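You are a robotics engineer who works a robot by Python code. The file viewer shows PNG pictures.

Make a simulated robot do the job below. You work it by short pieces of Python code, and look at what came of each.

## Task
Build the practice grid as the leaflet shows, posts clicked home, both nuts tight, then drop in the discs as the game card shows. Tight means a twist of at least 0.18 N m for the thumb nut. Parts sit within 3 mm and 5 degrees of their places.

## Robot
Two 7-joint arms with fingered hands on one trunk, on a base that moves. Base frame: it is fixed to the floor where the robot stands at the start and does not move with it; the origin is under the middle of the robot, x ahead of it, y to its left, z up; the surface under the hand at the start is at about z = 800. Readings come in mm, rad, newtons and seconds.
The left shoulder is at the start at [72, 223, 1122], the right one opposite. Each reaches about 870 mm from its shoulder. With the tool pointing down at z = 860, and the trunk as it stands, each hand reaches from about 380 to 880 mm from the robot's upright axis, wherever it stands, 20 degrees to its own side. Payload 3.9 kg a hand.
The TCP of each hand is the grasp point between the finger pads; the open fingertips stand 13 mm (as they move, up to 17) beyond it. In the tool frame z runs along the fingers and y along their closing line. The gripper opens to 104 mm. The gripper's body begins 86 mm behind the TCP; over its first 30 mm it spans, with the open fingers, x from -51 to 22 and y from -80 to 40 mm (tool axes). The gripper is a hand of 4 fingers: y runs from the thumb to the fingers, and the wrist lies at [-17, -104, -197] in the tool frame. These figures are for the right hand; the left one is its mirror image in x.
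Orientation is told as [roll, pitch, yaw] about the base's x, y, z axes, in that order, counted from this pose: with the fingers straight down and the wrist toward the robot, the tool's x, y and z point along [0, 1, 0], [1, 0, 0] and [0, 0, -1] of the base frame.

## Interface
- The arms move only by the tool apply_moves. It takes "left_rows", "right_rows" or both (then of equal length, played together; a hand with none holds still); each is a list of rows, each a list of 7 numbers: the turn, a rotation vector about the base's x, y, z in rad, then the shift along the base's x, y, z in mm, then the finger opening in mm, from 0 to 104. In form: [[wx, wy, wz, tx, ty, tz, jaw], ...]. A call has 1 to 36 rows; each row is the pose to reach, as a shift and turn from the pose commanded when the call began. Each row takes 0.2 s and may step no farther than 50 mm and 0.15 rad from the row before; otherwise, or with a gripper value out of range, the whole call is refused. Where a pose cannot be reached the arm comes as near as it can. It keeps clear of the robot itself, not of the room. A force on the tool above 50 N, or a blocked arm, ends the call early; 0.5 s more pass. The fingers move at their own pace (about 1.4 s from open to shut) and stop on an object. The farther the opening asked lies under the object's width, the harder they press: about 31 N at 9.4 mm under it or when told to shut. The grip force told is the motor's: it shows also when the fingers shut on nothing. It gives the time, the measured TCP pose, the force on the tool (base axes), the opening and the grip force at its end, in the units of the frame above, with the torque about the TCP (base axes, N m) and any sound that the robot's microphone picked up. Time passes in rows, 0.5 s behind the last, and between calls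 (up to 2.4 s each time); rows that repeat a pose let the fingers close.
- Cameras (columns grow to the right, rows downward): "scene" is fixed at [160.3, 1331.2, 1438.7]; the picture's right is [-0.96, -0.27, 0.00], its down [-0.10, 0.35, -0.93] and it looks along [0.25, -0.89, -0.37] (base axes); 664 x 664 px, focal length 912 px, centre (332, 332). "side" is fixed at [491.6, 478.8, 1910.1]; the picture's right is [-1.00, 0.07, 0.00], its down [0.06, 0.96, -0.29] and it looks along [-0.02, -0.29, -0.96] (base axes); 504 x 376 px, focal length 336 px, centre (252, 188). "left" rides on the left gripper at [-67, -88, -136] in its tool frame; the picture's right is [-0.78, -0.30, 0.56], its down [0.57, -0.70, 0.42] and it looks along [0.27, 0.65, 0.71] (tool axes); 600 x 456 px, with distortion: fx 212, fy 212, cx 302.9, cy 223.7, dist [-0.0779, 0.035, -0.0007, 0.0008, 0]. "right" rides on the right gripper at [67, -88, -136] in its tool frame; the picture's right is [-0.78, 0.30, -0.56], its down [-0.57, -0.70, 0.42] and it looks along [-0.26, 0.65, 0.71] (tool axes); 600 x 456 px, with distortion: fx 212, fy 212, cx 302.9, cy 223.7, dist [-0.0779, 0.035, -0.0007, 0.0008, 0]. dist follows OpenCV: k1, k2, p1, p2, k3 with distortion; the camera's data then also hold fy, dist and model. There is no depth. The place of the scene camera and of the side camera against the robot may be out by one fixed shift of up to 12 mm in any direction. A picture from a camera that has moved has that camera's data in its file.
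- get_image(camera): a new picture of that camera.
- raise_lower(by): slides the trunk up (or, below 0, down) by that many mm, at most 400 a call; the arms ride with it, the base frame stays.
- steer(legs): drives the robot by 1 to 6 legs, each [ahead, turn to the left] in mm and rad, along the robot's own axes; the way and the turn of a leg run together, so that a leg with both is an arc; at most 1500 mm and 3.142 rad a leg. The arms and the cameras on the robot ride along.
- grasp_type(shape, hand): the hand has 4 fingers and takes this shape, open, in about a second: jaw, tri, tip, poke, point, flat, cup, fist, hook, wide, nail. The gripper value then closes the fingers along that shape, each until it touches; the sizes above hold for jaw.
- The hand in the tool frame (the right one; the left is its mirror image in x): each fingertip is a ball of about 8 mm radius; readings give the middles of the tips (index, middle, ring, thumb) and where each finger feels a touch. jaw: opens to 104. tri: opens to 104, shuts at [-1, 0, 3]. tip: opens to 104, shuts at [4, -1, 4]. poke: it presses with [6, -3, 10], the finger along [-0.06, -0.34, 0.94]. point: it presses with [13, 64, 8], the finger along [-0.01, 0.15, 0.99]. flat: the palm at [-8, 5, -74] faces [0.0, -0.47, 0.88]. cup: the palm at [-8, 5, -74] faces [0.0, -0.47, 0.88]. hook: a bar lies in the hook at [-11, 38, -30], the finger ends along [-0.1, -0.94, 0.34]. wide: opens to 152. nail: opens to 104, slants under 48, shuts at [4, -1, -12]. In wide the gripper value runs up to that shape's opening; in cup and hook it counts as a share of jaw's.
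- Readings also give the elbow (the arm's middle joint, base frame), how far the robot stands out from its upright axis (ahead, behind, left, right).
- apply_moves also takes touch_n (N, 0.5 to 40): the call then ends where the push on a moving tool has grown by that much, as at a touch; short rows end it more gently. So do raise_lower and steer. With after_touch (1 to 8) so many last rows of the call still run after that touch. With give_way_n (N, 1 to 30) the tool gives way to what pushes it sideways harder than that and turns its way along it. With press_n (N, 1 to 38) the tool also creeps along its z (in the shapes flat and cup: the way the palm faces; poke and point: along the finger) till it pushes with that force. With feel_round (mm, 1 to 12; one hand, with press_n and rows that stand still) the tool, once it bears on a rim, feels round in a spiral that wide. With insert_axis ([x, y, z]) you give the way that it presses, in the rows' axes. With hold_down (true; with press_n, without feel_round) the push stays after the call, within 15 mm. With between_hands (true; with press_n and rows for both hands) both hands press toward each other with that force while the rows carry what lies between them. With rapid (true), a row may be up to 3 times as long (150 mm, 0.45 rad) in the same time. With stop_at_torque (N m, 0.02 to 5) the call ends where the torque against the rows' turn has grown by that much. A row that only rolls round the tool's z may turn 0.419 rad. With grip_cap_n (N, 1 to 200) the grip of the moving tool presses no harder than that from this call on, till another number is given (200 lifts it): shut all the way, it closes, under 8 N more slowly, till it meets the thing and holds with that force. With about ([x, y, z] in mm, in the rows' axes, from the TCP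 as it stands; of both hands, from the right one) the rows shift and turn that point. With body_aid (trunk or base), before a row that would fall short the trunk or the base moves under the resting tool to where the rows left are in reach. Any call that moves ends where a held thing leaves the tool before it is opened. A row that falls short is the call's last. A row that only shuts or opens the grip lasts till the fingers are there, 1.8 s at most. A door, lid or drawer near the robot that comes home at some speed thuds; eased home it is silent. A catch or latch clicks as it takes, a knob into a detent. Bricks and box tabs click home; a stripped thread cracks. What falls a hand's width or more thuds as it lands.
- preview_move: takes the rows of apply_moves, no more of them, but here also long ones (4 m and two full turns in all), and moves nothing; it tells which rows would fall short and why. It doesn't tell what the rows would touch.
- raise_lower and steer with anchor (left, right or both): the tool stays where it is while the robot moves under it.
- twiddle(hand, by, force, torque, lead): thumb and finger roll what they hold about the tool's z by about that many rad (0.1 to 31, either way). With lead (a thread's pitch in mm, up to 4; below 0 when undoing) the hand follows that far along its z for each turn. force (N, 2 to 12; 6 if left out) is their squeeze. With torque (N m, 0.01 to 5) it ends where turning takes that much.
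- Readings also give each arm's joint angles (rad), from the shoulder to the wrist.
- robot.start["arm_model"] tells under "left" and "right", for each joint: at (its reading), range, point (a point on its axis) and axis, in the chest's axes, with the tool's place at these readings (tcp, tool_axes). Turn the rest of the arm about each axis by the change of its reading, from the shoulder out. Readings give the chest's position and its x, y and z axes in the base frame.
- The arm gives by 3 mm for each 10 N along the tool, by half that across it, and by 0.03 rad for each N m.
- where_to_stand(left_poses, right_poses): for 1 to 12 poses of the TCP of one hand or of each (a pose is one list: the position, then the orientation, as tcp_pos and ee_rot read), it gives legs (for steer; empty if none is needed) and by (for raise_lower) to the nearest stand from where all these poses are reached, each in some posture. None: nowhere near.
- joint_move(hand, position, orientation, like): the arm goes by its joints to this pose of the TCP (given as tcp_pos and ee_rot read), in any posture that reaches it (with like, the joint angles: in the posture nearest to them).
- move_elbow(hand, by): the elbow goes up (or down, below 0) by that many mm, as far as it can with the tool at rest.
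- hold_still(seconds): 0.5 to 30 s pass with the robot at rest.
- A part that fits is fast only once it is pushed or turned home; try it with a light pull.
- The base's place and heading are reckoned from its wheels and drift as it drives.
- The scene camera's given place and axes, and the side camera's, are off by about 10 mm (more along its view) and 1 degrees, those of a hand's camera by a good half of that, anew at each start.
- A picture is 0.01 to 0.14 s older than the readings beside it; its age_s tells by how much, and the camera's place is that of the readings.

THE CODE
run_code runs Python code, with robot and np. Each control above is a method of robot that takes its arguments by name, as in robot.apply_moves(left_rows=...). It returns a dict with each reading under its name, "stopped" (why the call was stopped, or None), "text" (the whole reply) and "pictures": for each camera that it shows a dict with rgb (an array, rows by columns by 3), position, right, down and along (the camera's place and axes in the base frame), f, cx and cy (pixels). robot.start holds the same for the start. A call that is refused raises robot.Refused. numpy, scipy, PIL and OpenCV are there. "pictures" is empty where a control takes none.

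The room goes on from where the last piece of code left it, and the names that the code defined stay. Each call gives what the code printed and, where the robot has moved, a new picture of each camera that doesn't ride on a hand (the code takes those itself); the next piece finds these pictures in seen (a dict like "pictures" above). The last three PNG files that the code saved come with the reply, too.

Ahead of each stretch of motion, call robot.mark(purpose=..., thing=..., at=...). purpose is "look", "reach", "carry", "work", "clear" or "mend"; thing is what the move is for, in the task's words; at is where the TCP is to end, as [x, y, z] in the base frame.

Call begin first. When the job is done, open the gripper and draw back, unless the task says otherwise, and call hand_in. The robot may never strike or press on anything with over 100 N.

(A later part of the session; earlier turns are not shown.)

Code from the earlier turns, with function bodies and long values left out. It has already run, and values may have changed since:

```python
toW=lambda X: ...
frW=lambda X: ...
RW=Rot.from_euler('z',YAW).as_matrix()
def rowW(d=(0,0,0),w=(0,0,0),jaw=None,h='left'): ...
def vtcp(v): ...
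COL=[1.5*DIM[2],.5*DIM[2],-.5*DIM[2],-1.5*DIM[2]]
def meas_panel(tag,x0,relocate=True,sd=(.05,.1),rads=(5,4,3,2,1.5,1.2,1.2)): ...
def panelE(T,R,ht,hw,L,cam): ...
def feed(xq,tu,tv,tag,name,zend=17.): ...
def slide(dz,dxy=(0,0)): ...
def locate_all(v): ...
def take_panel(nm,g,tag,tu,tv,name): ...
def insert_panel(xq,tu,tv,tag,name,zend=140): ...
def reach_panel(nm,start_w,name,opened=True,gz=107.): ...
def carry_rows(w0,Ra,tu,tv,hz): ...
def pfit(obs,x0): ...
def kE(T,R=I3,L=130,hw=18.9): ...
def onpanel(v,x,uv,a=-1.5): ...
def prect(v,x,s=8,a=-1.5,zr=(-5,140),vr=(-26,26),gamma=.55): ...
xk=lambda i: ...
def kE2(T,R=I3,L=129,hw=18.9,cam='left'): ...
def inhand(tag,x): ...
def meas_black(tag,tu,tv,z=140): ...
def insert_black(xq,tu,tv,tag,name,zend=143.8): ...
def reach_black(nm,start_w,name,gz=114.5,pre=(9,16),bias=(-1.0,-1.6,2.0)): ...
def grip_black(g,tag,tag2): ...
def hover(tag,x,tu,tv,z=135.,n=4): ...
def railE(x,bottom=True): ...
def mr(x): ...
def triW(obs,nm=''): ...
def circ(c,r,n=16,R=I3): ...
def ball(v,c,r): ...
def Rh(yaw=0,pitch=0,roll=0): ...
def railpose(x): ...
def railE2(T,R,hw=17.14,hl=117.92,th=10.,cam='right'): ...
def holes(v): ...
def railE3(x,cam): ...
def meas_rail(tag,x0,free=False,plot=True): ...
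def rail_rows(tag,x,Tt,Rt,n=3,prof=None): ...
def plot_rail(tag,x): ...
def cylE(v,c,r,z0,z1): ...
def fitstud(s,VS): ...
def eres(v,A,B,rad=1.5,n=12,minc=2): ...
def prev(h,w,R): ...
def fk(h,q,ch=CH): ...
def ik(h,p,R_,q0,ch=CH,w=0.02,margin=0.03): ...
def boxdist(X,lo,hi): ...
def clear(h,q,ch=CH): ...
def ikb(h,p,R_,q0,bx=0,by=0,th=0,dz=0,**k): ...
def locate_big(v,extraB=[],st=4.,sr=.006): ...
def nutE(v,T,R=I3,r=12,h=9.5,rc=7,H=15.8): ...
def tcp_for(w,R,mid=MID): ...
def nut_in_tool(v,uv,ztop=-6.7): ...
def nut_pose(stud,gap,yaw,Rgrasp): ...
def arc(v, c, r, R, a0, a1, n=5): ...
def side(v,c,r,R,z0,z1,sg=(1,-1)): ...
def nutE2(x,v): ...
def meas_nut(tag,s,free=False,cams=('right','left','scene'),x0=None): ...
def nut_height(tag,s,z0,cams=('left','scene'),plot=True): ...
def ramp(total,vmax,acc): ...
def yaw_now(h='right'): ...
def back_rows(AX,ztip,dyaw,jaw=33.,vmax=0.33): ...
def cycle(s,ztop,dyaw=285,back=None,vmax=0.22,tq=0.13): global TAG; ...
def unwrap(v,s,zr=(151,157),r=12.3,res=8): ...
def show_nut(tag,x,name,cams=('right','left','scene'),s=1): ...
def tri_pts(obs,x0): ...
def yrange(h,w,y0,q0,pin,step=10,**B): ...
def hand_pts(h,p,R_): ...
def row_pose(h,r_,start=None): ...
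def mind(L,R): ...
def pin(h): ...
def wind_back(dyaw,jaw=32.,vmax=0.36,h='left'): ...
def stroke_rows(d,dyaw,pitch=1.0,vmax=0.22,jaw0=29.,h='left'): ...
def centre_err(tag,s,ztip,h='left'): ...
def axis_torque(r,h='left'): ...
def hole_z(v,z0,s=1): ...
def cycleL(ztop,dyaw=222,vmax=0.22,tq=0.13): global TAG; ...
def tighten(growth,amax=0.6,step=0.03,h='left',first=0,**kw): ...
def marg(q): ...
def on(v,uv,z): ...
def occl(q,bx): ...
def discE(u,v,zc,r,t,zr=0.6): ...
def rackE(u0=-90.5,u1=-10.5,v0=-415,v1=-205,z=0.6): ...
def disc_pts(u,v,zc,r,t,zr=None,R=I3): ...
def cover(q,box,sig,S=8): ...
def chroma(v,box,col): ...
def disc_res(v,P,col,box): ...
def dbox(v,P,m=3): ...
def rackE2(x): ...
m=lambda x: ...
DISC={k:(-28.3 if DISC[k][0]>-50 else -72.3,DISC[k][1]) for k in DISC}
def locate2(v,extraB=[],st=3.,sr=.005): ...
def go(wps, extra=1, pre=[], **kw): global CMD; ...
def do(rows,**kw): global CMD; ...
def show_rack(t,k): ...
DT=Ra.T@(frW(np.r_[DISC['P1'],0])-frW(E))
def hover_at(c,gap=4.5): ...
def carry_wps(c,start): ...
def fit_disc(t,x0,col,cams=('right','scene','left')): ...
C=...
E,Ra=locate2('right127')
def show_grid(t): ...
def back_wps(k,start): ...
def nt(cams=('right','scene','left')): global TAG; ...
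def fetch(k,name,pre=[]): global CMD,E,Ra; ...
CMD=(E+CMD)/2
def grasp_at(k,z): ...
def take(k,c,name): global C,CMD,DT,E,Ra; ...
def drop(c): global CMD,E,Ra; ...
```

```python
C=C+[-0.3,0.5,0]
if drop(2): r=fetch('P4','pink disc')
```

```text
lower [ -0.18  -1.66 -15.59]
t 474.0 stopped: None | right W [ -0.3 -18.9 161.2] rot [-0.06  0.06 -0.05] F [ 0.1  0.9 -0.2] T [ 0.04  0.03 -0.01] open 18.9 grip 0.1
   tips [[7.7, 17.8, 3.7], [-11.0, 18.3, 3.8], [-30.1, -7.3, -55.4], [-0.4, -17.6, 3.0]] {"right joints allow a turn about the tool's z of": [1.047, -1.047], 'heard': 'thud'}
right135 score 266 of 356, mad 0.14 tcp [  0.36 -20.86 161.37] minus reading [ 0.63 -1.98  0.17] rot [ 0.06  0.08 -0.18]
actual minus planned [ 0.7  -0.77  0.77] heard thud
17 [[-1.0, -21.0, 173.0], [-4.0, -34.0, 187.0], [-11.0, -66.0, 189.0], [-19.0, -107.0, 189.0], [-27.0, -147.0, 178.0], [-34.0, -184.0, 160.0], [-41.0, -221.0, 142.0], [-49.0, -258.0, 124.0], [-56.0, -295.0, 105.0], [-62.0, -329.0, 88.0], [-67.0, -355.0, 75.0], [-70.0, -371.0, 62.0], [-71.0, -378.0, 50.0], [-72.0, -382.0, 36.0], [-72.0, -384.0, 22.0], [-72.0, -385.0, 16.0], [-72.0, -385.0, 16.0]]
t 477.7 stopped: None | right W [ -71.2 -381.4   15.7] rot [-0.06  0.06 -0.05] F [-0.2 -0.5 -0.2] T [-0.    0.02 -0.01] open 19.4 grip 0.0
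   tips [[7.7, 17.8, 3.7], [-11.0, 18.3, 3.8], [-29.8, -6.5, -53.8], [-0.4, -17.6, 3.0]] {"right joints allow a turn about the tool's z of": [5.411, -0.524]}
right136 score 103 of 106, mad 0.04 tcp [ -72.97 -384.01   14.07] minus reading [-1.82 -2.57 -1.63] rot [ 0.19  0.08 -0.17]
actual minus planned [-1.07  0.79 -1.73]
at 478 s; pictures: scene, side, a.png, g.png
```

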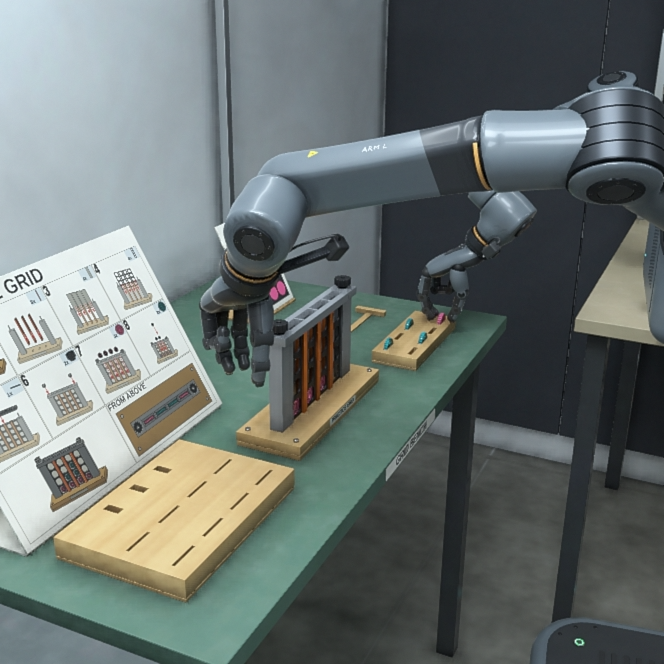

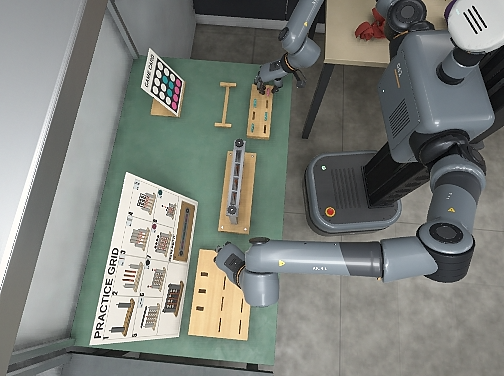

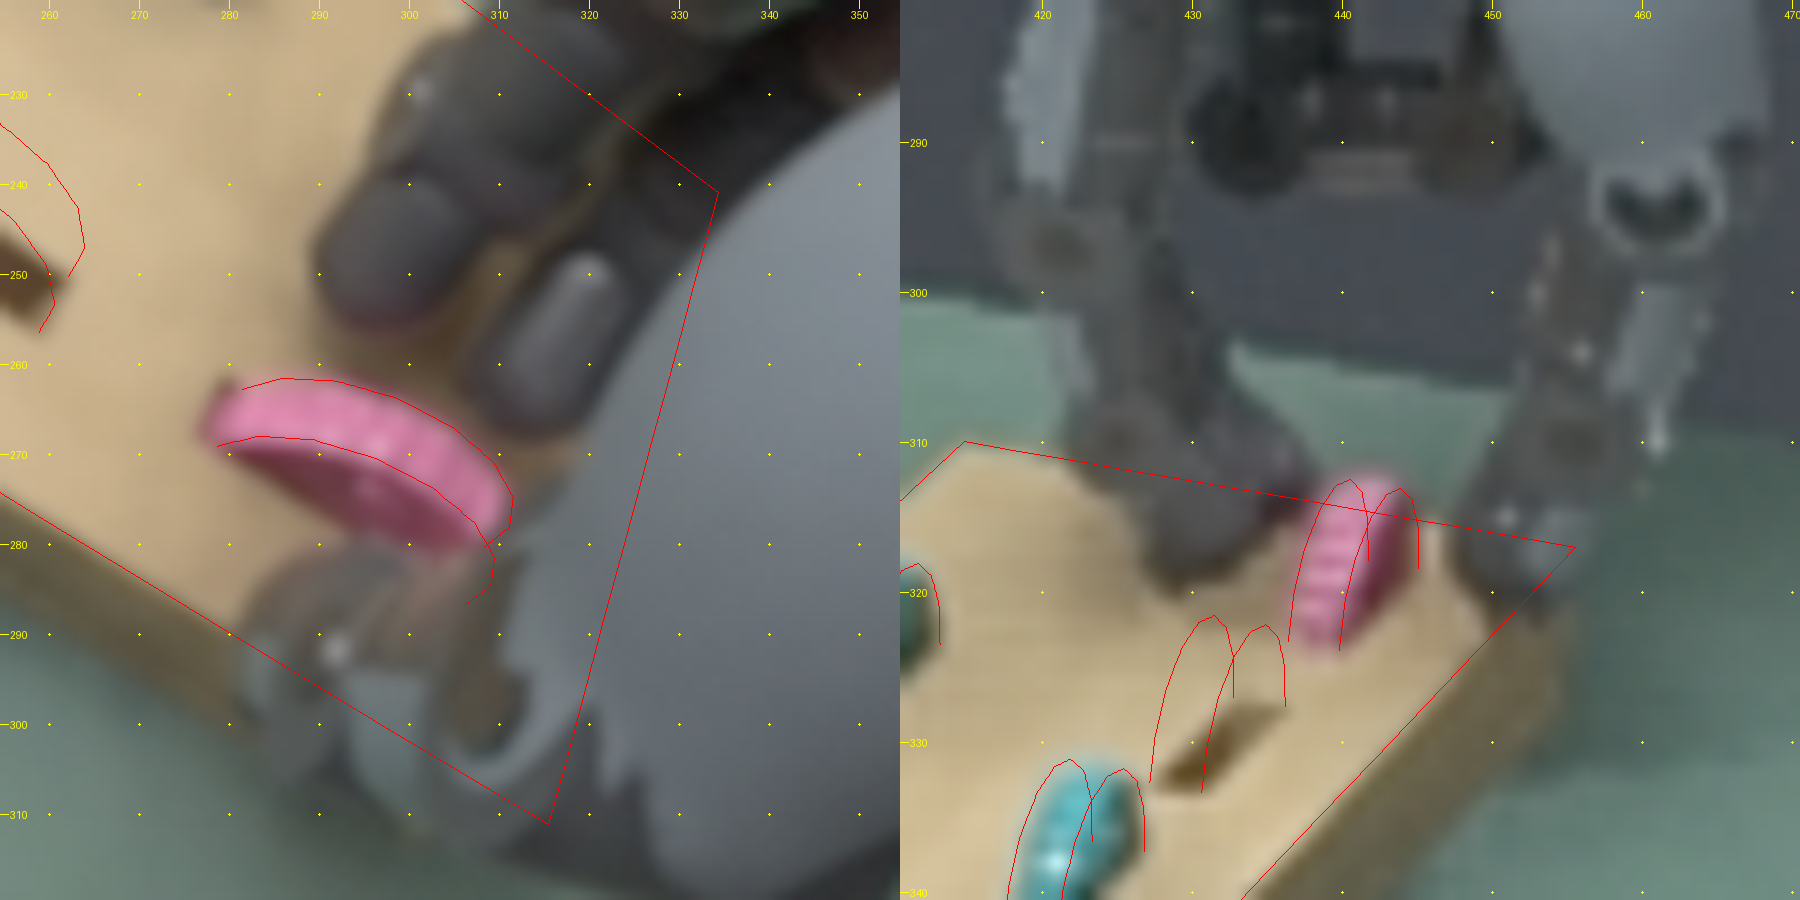

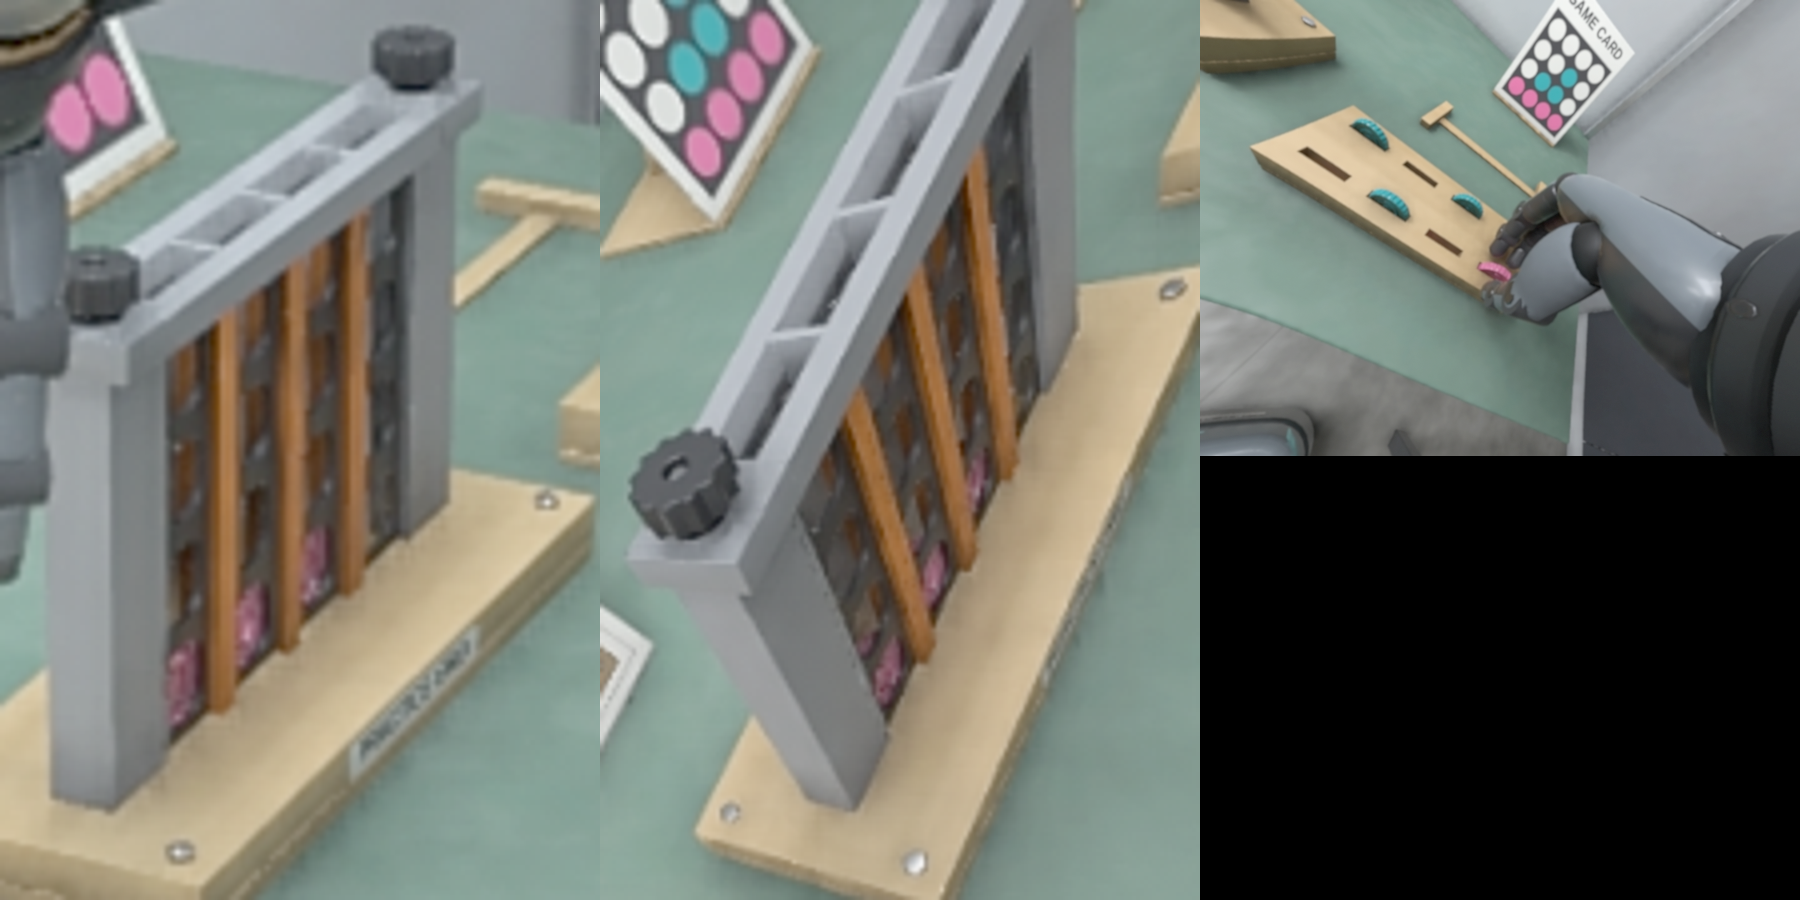

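```python
r=take('P4',3,'pink disc')
```

```text
settle [ 0.3  -0.51 -1.78]
t 479.1 stopped: None | right W [ -71.6 -383.2   13.6] rot [-0.06  0.06 -0.05] F [1.2 0.3 0.4] T [ 0.   -0.03  0.04] open 3.5 grip 7.3
   tips [[7.6, 7.8, 3.7], [-11.3, 7.7, 4.3], [-29.8, -7.0, -55.0], [0.0, -11.4, 3.4]] {'right_touch': [[7.3, 3.5, 5.9], [-10.7, 1.6, 3.7], None, [0.2, -3.8, 2.1]], "right joints allow a turn about the tool's z of": [5.411, -0.524]}
right137 score 91 of 93, mad 0.05 tcp [ -72.14 -384.89   12.41] minus reading [-0.58 -1.65 -1.19] rot [ 0.16  0.05 -0.19]
actual minus planned [ 0.16 -0.09 -0.49]
disc in tool [-1.25  0.03 12.41]
17 [[-72.0, -385.0, 23.0], [-72.0, -385.0, 34.0], [-72.0, -383.0, 49.0], [-72.0, -375.0, 76.0], [-69.0, -344.0, 97.0], [-65.0, -306.0, 115.0], [-62.0, -268.0, 132.0], [-58.0, -230.0, 149.0], [-54.0, -192.0, 166.0], [-51.0, -154.0, 183.0], [-42.0, -123.0, 194.0], [-28.0, -98.0, 198.0], [-14.0, -79.0, 199.0], [-5.0, -69.0, 193.0], [-2.0, -65.0, 182.0], [-0.0, -64.0, 176.0], [-0.0, -64.0, 176.0]]
t 482.7 stopped: None | right W [  0.  -61.5 178.5] rot [-0.11  0.06 -0.05] F [0.1 0.  0.4] T [0.03 0.01 0.03] open 2.1 grip 7.2
   tips [[7.6, 7.8, 3.7], [-10.6, 7.3, 3.7], [-29.7, -4.2, -64.8], [0.0, -11.4, 3.4]] {'right_touch': [[7.6, 2.0, 3.3], [-10.9, 0.6, 4.0], None, [-0.1, -4.3, 3.1]], "right joints allow a turn about the tool's z of": [1.396, -1.047]}
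right138 score 304 of 434, mad 0.16 tcp [  0.17 -63.87 178.86] minus reading [ 0.17 -2.36  0.36] rot [ 0.1   0.07 -0.14]
actual minus planned [0.5  0.52 2.86]
disc centre [  0.18 -65.1  166.46] slot -65.63916850965626
at 483 s; pictures: scene, side, a.png
```

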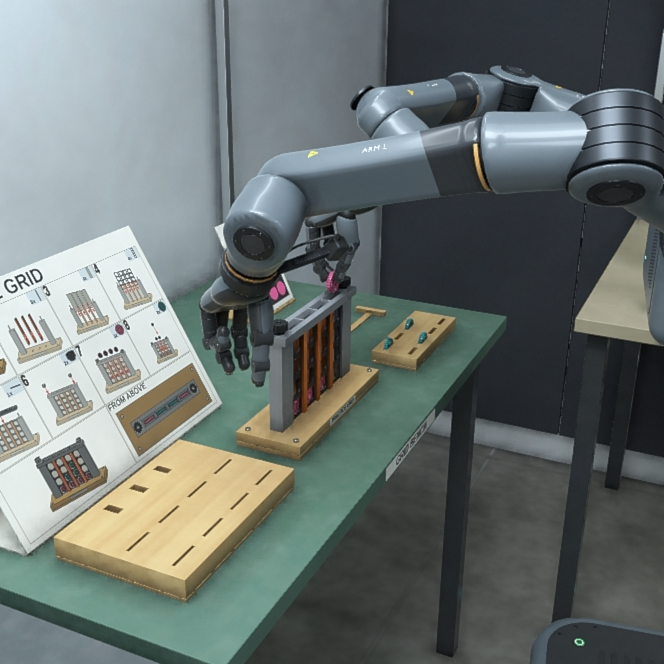

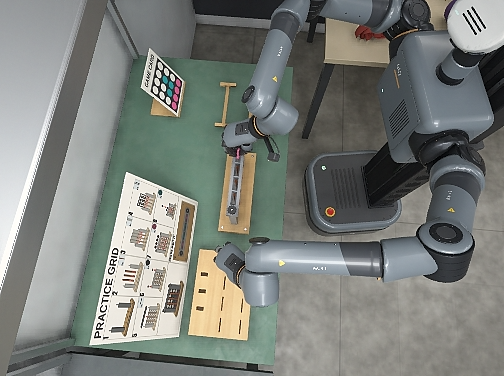

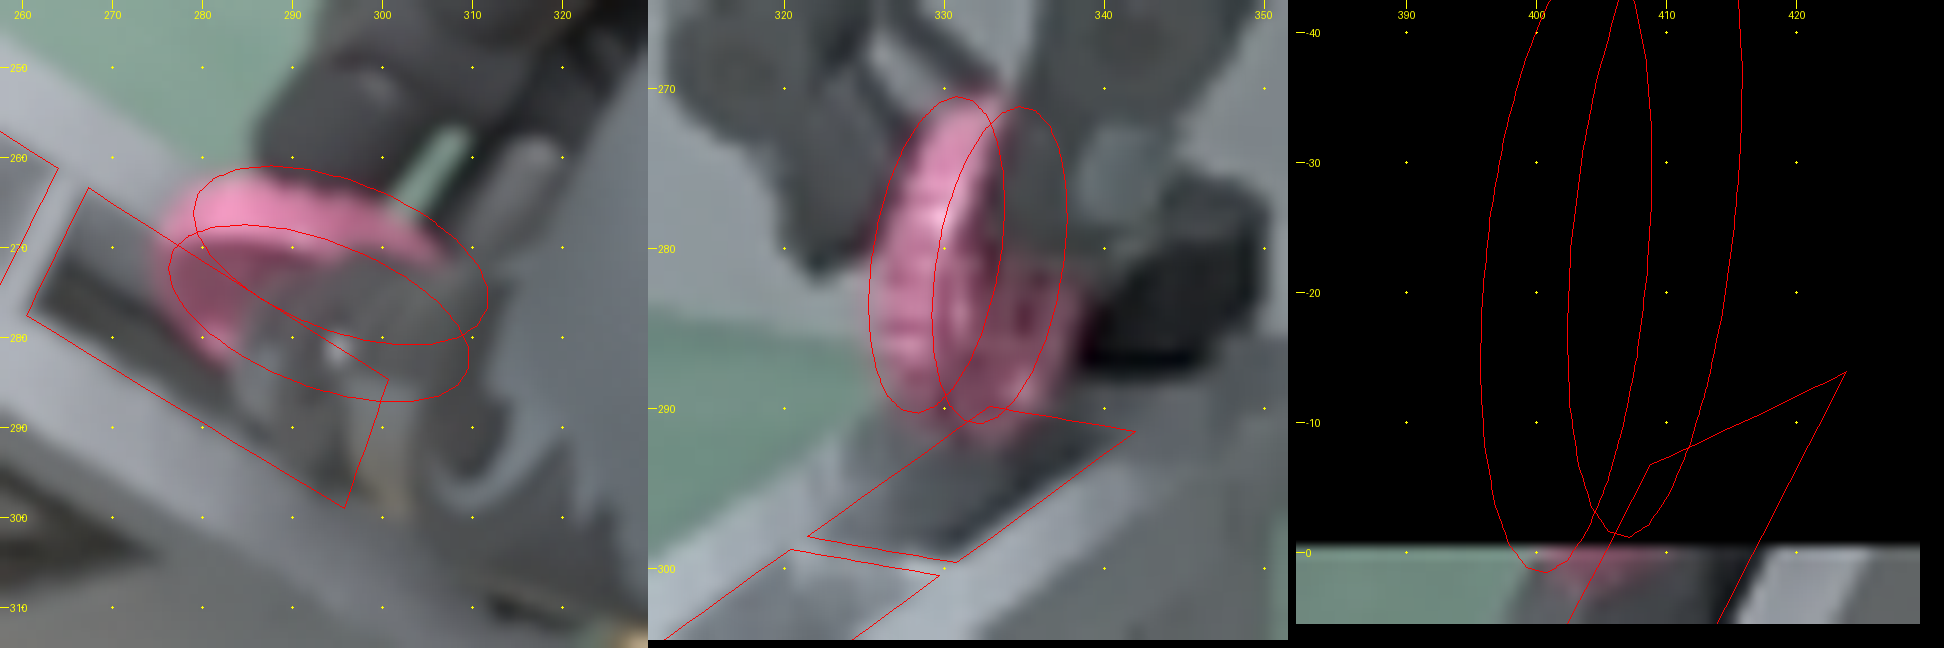

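```python
C=C+[-0.9,0.4,-1]
def back_wps(k,start):
    g=grasp_at(k,16.0)+[0.7,0,0]
    W=[dict(p=start+[-2,-2,28],v=22,r=14,jaw=20.)]
    if start[1]>-40: W+=[dict(p=[-26,-130,192],v=44,r=40)]
    else: W+=[dict(p=[-26,-138,190],v=40,r=28)]
    return W+[dict(p=g+[0,6,48],v=44,r=32,jaw=20.),dict(p=g,v=15)]
if drop(3): r=fetch('T1','teal disc')
```

```text
lower [  0.57  -0.78 -17.41]
t 484.8 stopped: None | right W [ -0.5 -63.9 158.9] rot [-0.06  0.06 -0.05] F [0.7 0.4 1.4] T [ 0.03 -0.02  0.  ] open 18.9 grip 0.0
   tips [[7.6, 17.8, 3.8], [-10.7, 18.0, 3.9], [-29.5, -7.2, -55.8], [0.0, -18.3, 3.4]] {"right joints allow a turn about the tool's z of": [1.396, -1.047], 'heard': 'thud'}
right139 score 296 of 449, mad 0.18 tcp [  0.57 -65.79 159.6 ] minus reading [ 1.08 -1.87  0.7 ] rot [ 0.16  0.09 -0.12]
actual minus planned [-0.02 -0.98 -1.  ] heard thud
13 [[-0.0, -66.0, 172.0], [-5.0, -78.0, 188.0], [-16.0, -110.0, 189.0], [-26.0, -146.0, 177.0], [-27.0, -172.0, 143.0], [-27.0, -196.0, 110.0], [-27.0, -214.0, 85.0], [-27.0, -224.0, 66.0], [-28.0, -229.0, 51.0], [-28.0, -232.0, 37.0], [-28.0, -234.0, 23.0], [-28.0, -235.0, 16.0], [-28.0, -235.0, 16.0]]
t 487.7 stopped: None | right W [ -28.9 -233.5   16.7] rot [-0.06  0.06 -0.16] F [ 0.1  1.5 -0.2] T [-0.03 -0.02  0.  ] open 19.3 grip 0.0
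   tips [[7.6, 17.8, 3.8], [-10.7, 18.0, 3.9], [-29.7, -6.6, -54.3], [0.0, -18.3, 3.4]] {"right joints allow a turn about the tool's z of": [5.061, -0.873]}
right140 score 234 of 309, mad 0.13 tcp [ -28.35 -235.77   14.14] minus reading [ 0.51 -2.23 -2.56] rot [ 0.09  0.23 -0.2 ]
actual minus planned [-0.75 -0.97 -1.86]
at 488 s; pictures: scene, side, a.png, g.png
```

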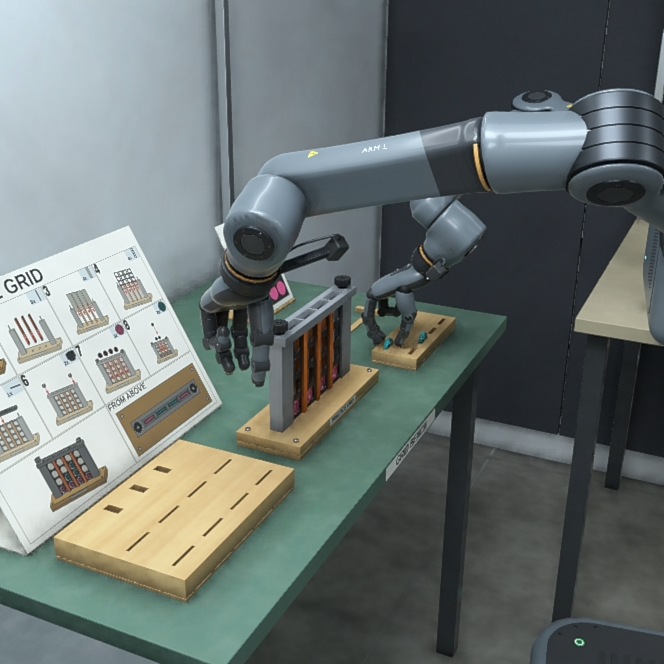

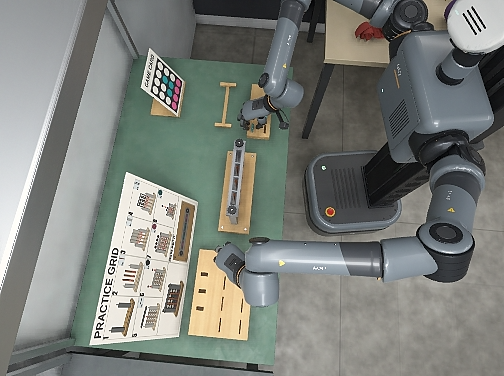

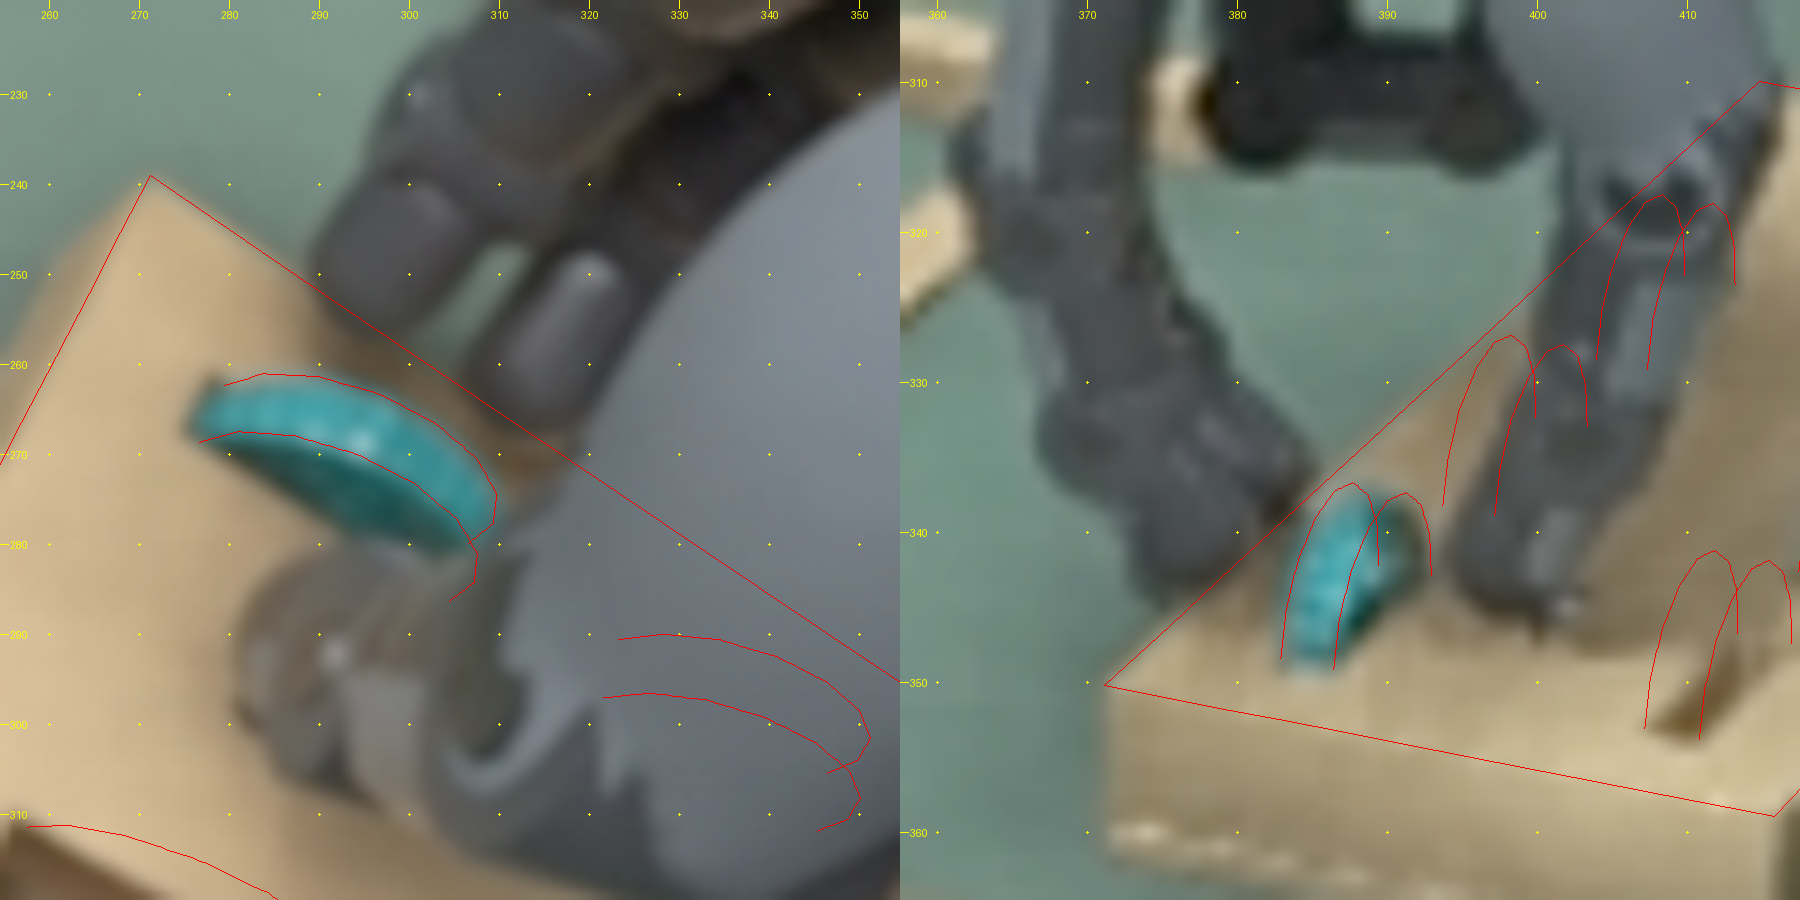

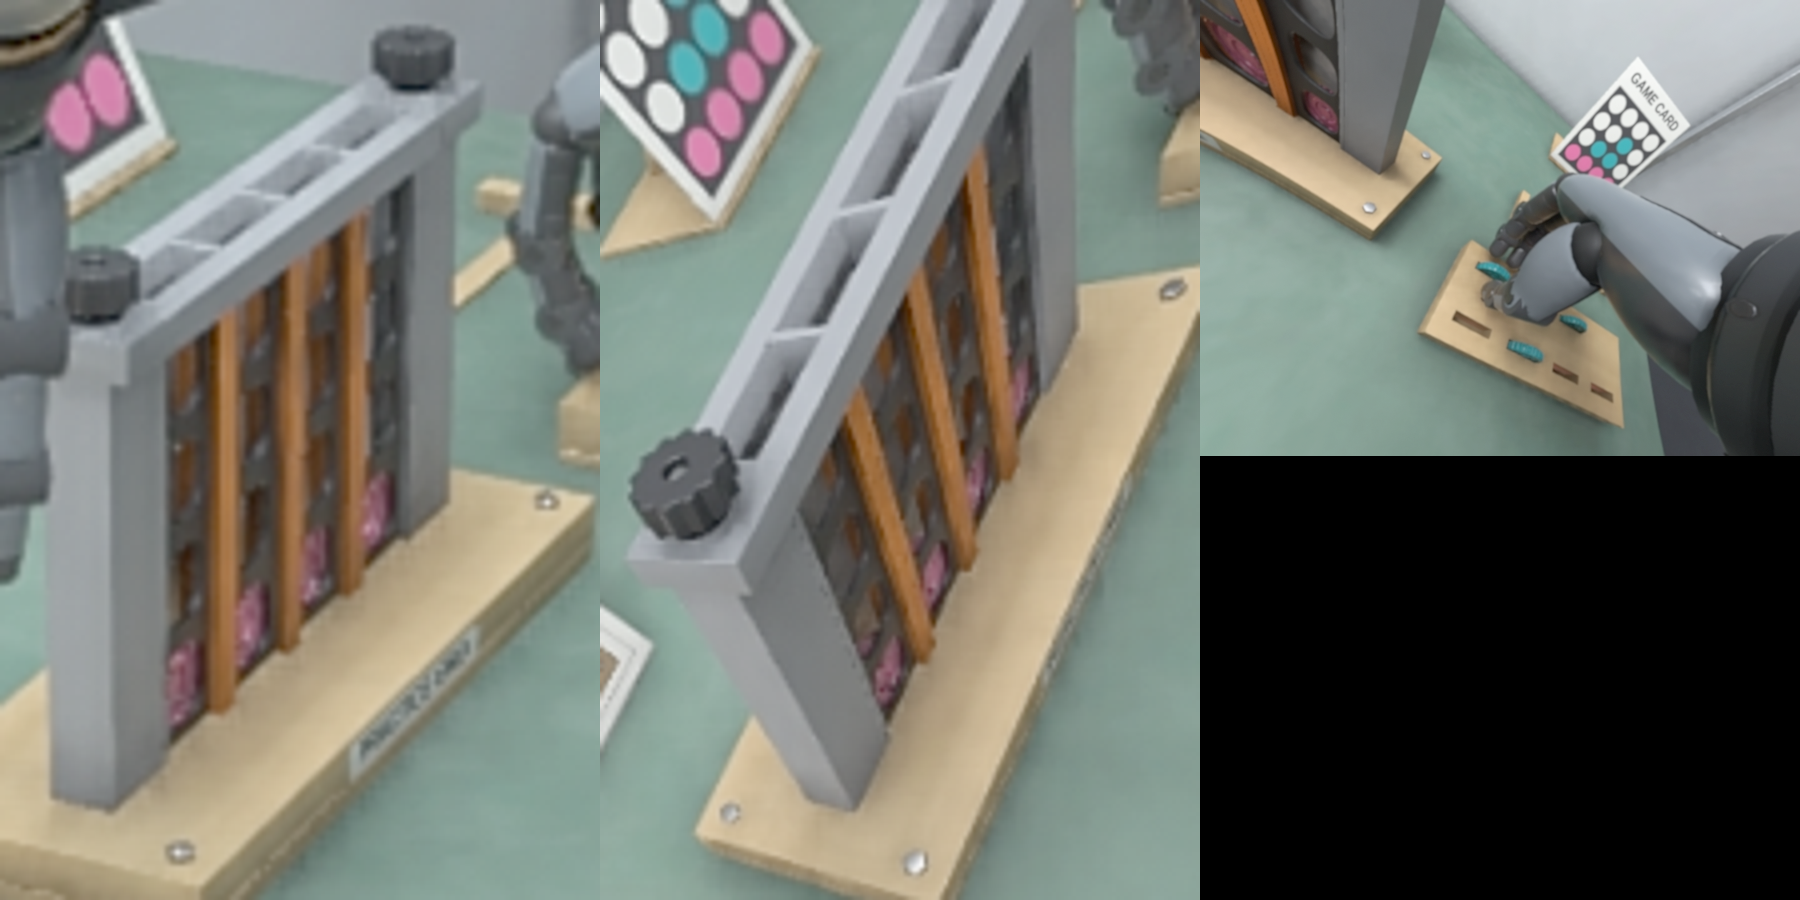

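```python
def carry_wps(c,start):
    hv=hover_at(c); W=[dict(p=start+[0,0,24],v=12,r=6),dict(p=start+[0,8,70],v=36,r=30)]
    W+=[dict(p=[-42,-135,196],v=44,r=50),dict(p=hv+[-4,-14,22],v=40,r=22)]
    return W+[dict(p=hv,v=13)]
r=take('T1',1,'teal disc')
```

```text
settle [-0.21  0.63 -1.89]
t 489.6 stopped: None | right W [ -28.3 -231.8   13.4] rot [-0.06 -0.06 -0.05] F [2.5 0.4 0.4] T [-0.01 -0.03  0.  ] open 4.6 grip 7.8
   tips [[7.1, 8.2, 4.0], [-11.1, 8.4, 3.7], [-29.7, -7.4, -58.6], [-0.4, -10.2, 2.4]] {'right_touch': [[7.8, 2.7, 4.6], [-11.6, 2.9, 3.4], None, [0.1, -3.5, 1.4]], "right joints allow a turn about the tool's z of": [5.061, -0.873]}
right141 score 228 of 305, mad 0.13 tcp [ -28.02 -235.89   12.29] minus reading [ 0.32 -4.06 -1.11] rot [ 0.11  0.1  -0.17]
actual minus planned [ 0.28 -1.09 -0.61]
disc in tool [-0.23 -0.03 12.29]
16 [[-28.0, -235.0, 22.0], [-28.0, -235.0, 34.0], [-28.0, -233.0, 49.0], [-28.0, -227.0, 75.0], [-31.0, -208.0, 107.0], [-35.0, -182.0, 139.0], [-38.0, -155.0, 170.0], [-36.0, -121.0, 190.0], [-29.0, -85.0, 197.0], [-19.0, -50.0, 197.0], [-12.0, -21.0, 198.0], [-7.0, -1.0, 196.0], [-3.0, 11.0, 190.0], [-1.0, 19.0, 181.0], [-0.0, 22.0, 176.0], [-0.0, 22.0, 176.0]]
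t 493.1 stopped: None | right W [ -0.9  24.  176.1] rot [-0.06  0.06 -0.05] F [ 0.  -0.1 -0.3] T [-0.01  0.01  0.  ] open 4.4 grip 8.0
   tips [[7.1, 8.2, 4.0], [-11.1, 8.4, 3.7], [-29.7, -4.6, -63.8], [0.2, -11.4, 2.1]] {'right_touch': [[7.9, 2.6, 4.0], [-11.3, 1.2, 3.5], None, [0.5, -4.0, 2.1]], "right joints allow a turn about the tool's z of": [0.524, -1.047]}
right142 score 272 of 348, mad 0.12 tcp [ -0.42  21.89 176.69] minus reading [ 0.47 -2.11  0.59] rot [ 0.03  0.06 -0.2 ]
actual minus planned [-0.15 -0.22  0.8 ]
disc centre [ -0.47  21.66 164.4 ] slot 21.879722836552087
at 493 s; pictures: scene, side, a.png
```

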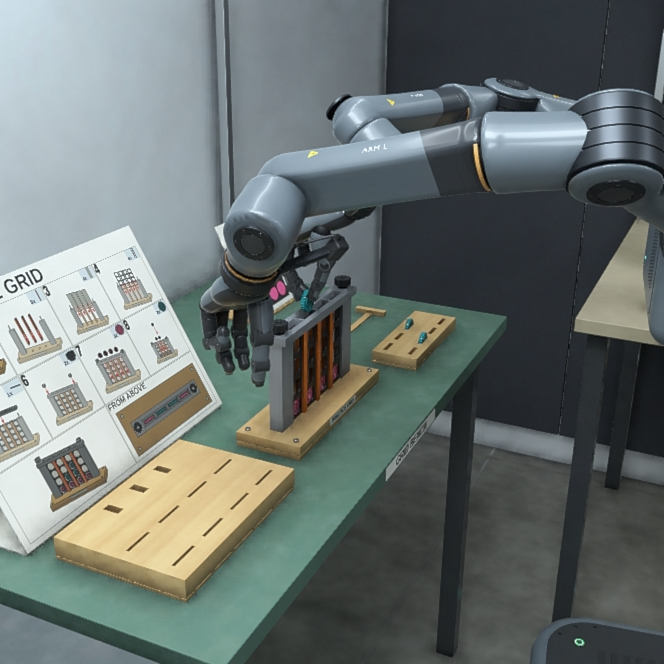

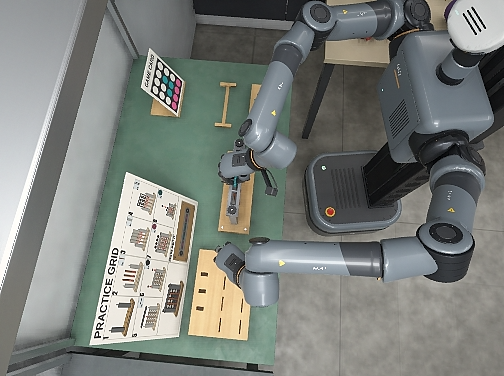

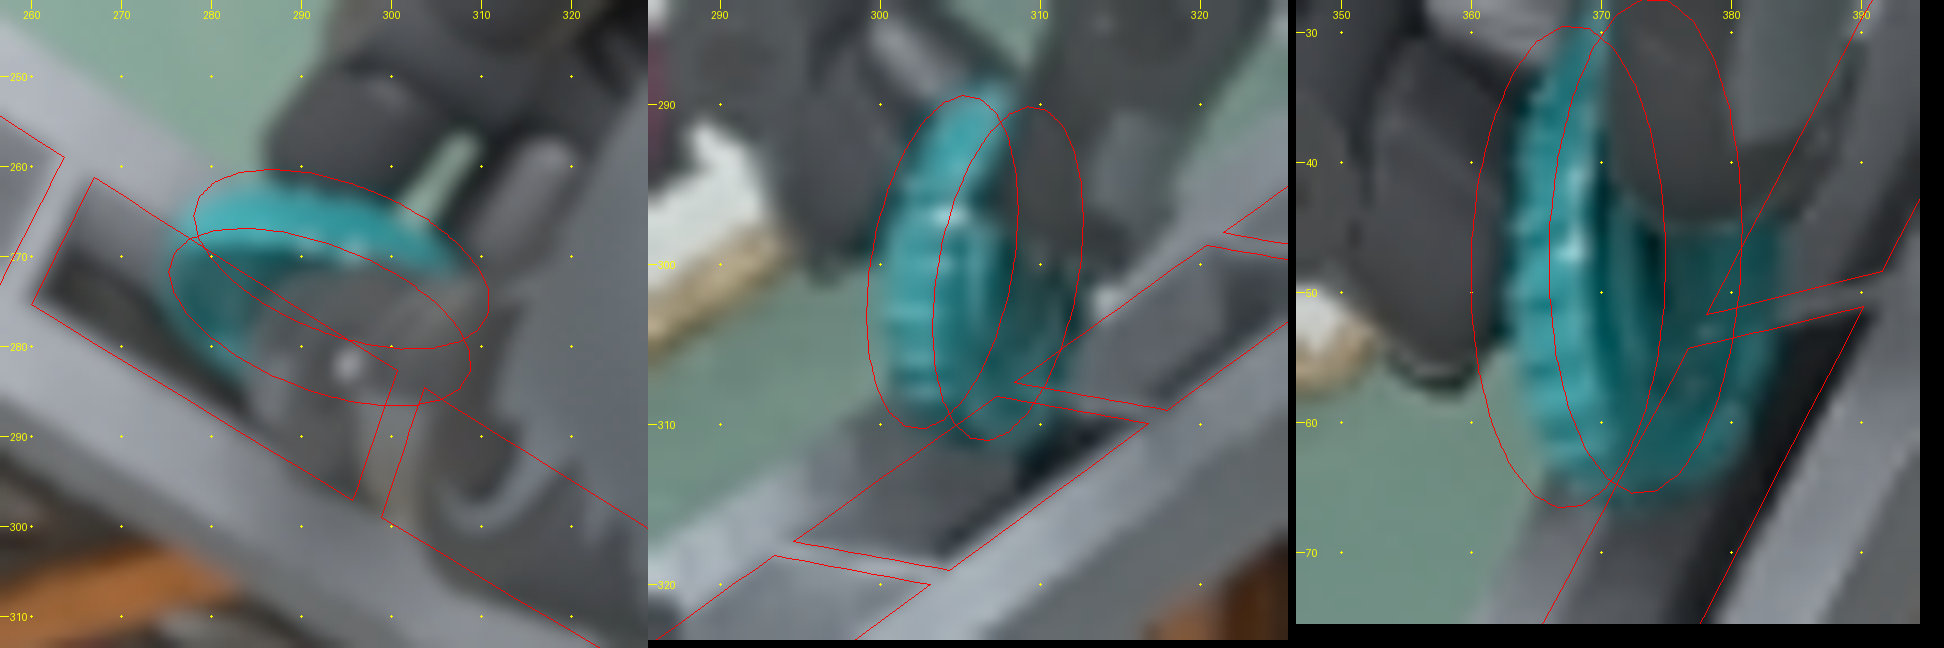

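```python
C=C+[-1.2,0,-0.5]
if drop(1): r=fetch('T2','teal disc')
```

```text
lower [  1.32   0.15 -15.85]
t 495.4 stopped: None | right W [  0.8  24.5 161.2] rot [-0.06  0.06 -0.05] F [ 0.1  0.  -0.2] T [-0.    0.02 -0.03] open 21.0 grip 0.0
   tips [[8.5, 17.6, 4.1], [-11.6, 17.8, 4.2], [-28.7, -7.7, -54.3], [0.0, -18.1, 1.9]] {"right joints allow a turn about the tool's z of": [0.524, -1.047]}
right143 score 279 of 352, mad 0.11 tcp [  1.81  23.22 160.69] minus reading [ 1.05 -1.25 -0.51] rot [ 0.02  0.05 -0.22]
actual minus planned [0.86 1.11 0.09] heard None
at 495 s; pictures: scene, side, g.png
```

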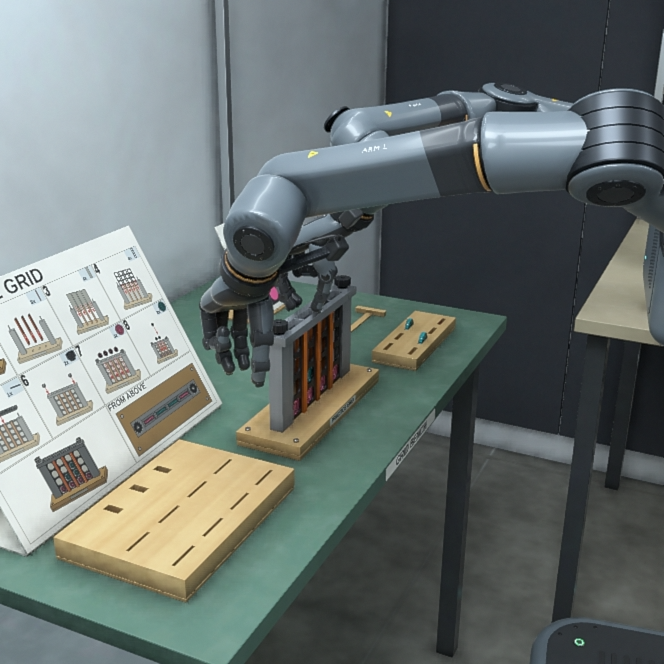

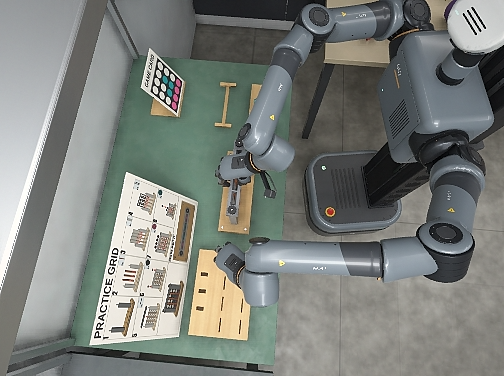

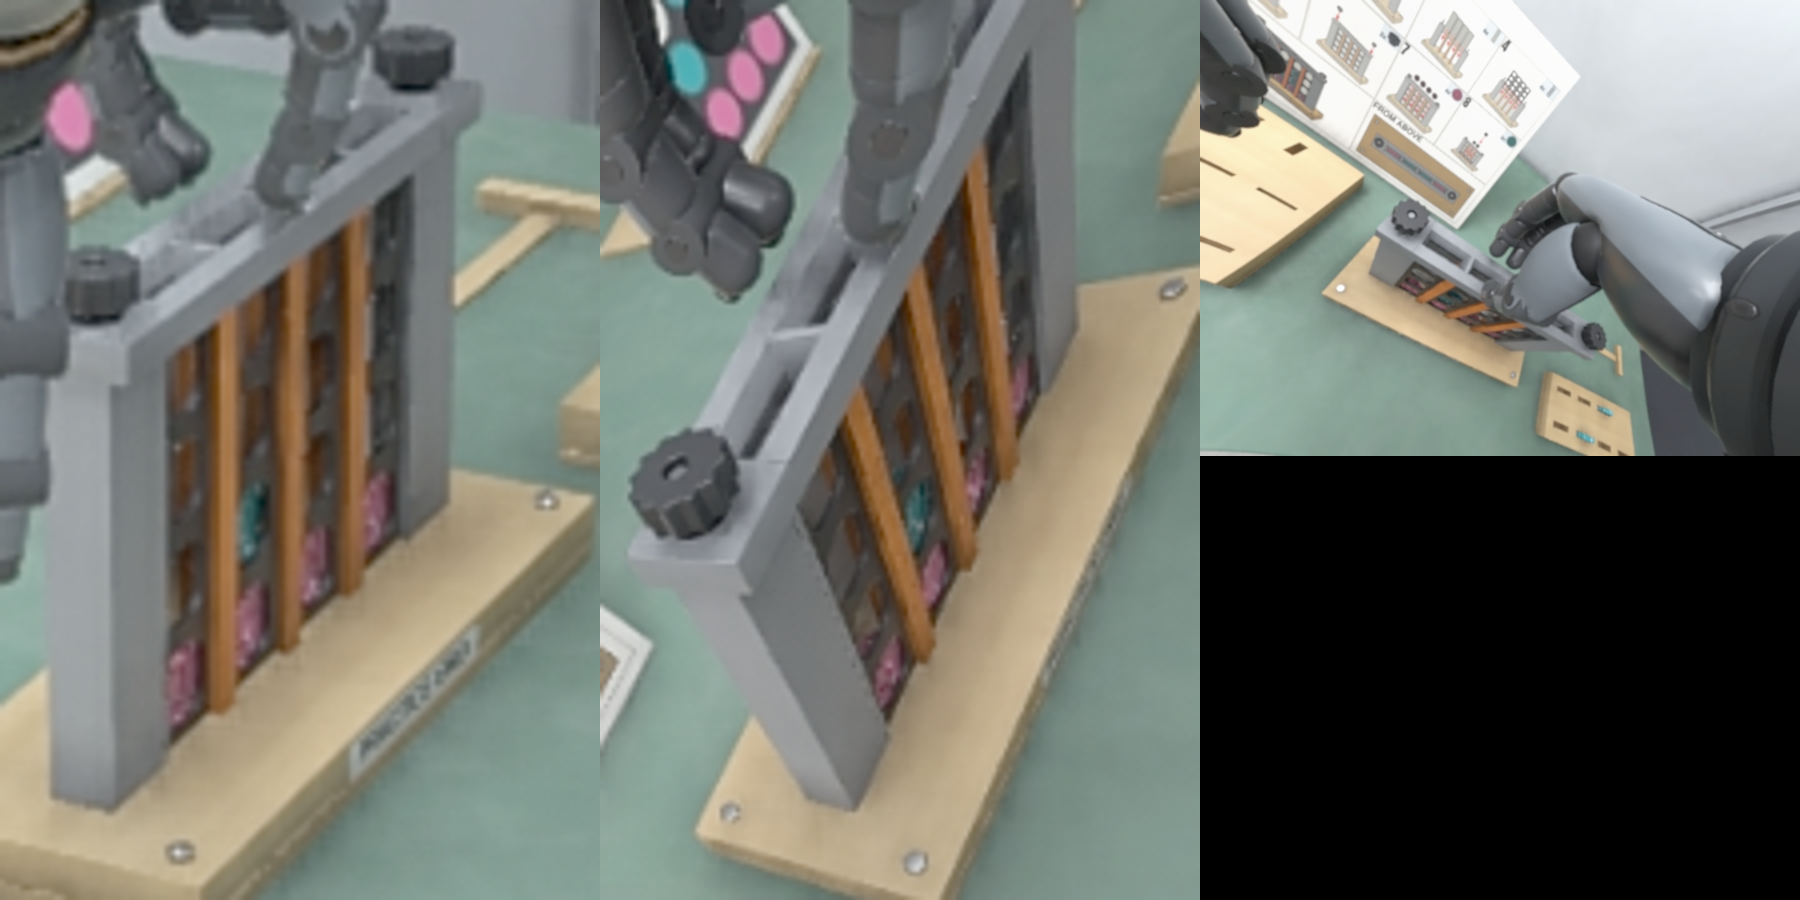

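```python
r=fetch('T2','teal disc')
```

```text
16 [[1.0, 22.0, 173.0], [-2.0, 10.0, 189.0], [-8.0, -22.0, 190.0], [-15.0, -63.0, 191.0], [-22.0, -105.0, 191.0], [-31.0, -145.0, 177.0], [-40.0, -177.0, 152.0], [-50.0, -209.0, 124.0], [-59.0, -238.0, 99.0], [-66.0, -260.0, 80.0], [-69.0, -272.0, 64.0], [-71.0, -279.0, 50.0], [-72.0, -282.0, 36.0], [-72.0, -284.0, 23.0], [-72.0, -285.0, 16.0], [-72.0, -285.0, 16.0]]
t 498.8 stopped: None | right W [ -72.4 -283.4   15.1] rot [-0.06  0.06 -0.05] F [ 0.   0.3 -0.4] T [ 0.05 -0.01  0.  ] open 21.1 grip 0.1
   tips [[8.5, 17.6, 4.1], [-11.6, 17.8, 4.2], [-28.7, -7.7, -54.3], [0.0, -18.1, 1.9]] {"right joints allow a turn about the tool's z of": [5.236, -0.873]}
right144 score 165 of 207, mad 0.10 tcp [ -72.8  -285.83   15.14] minus reading [-0.41 -2.4   0.04] rot [ 0.04  0.13 -0.22]
actual minus planned [-1.2  -1.03 -0.86]
at 499 s; pictures: scene, side, a.png, g.png
```

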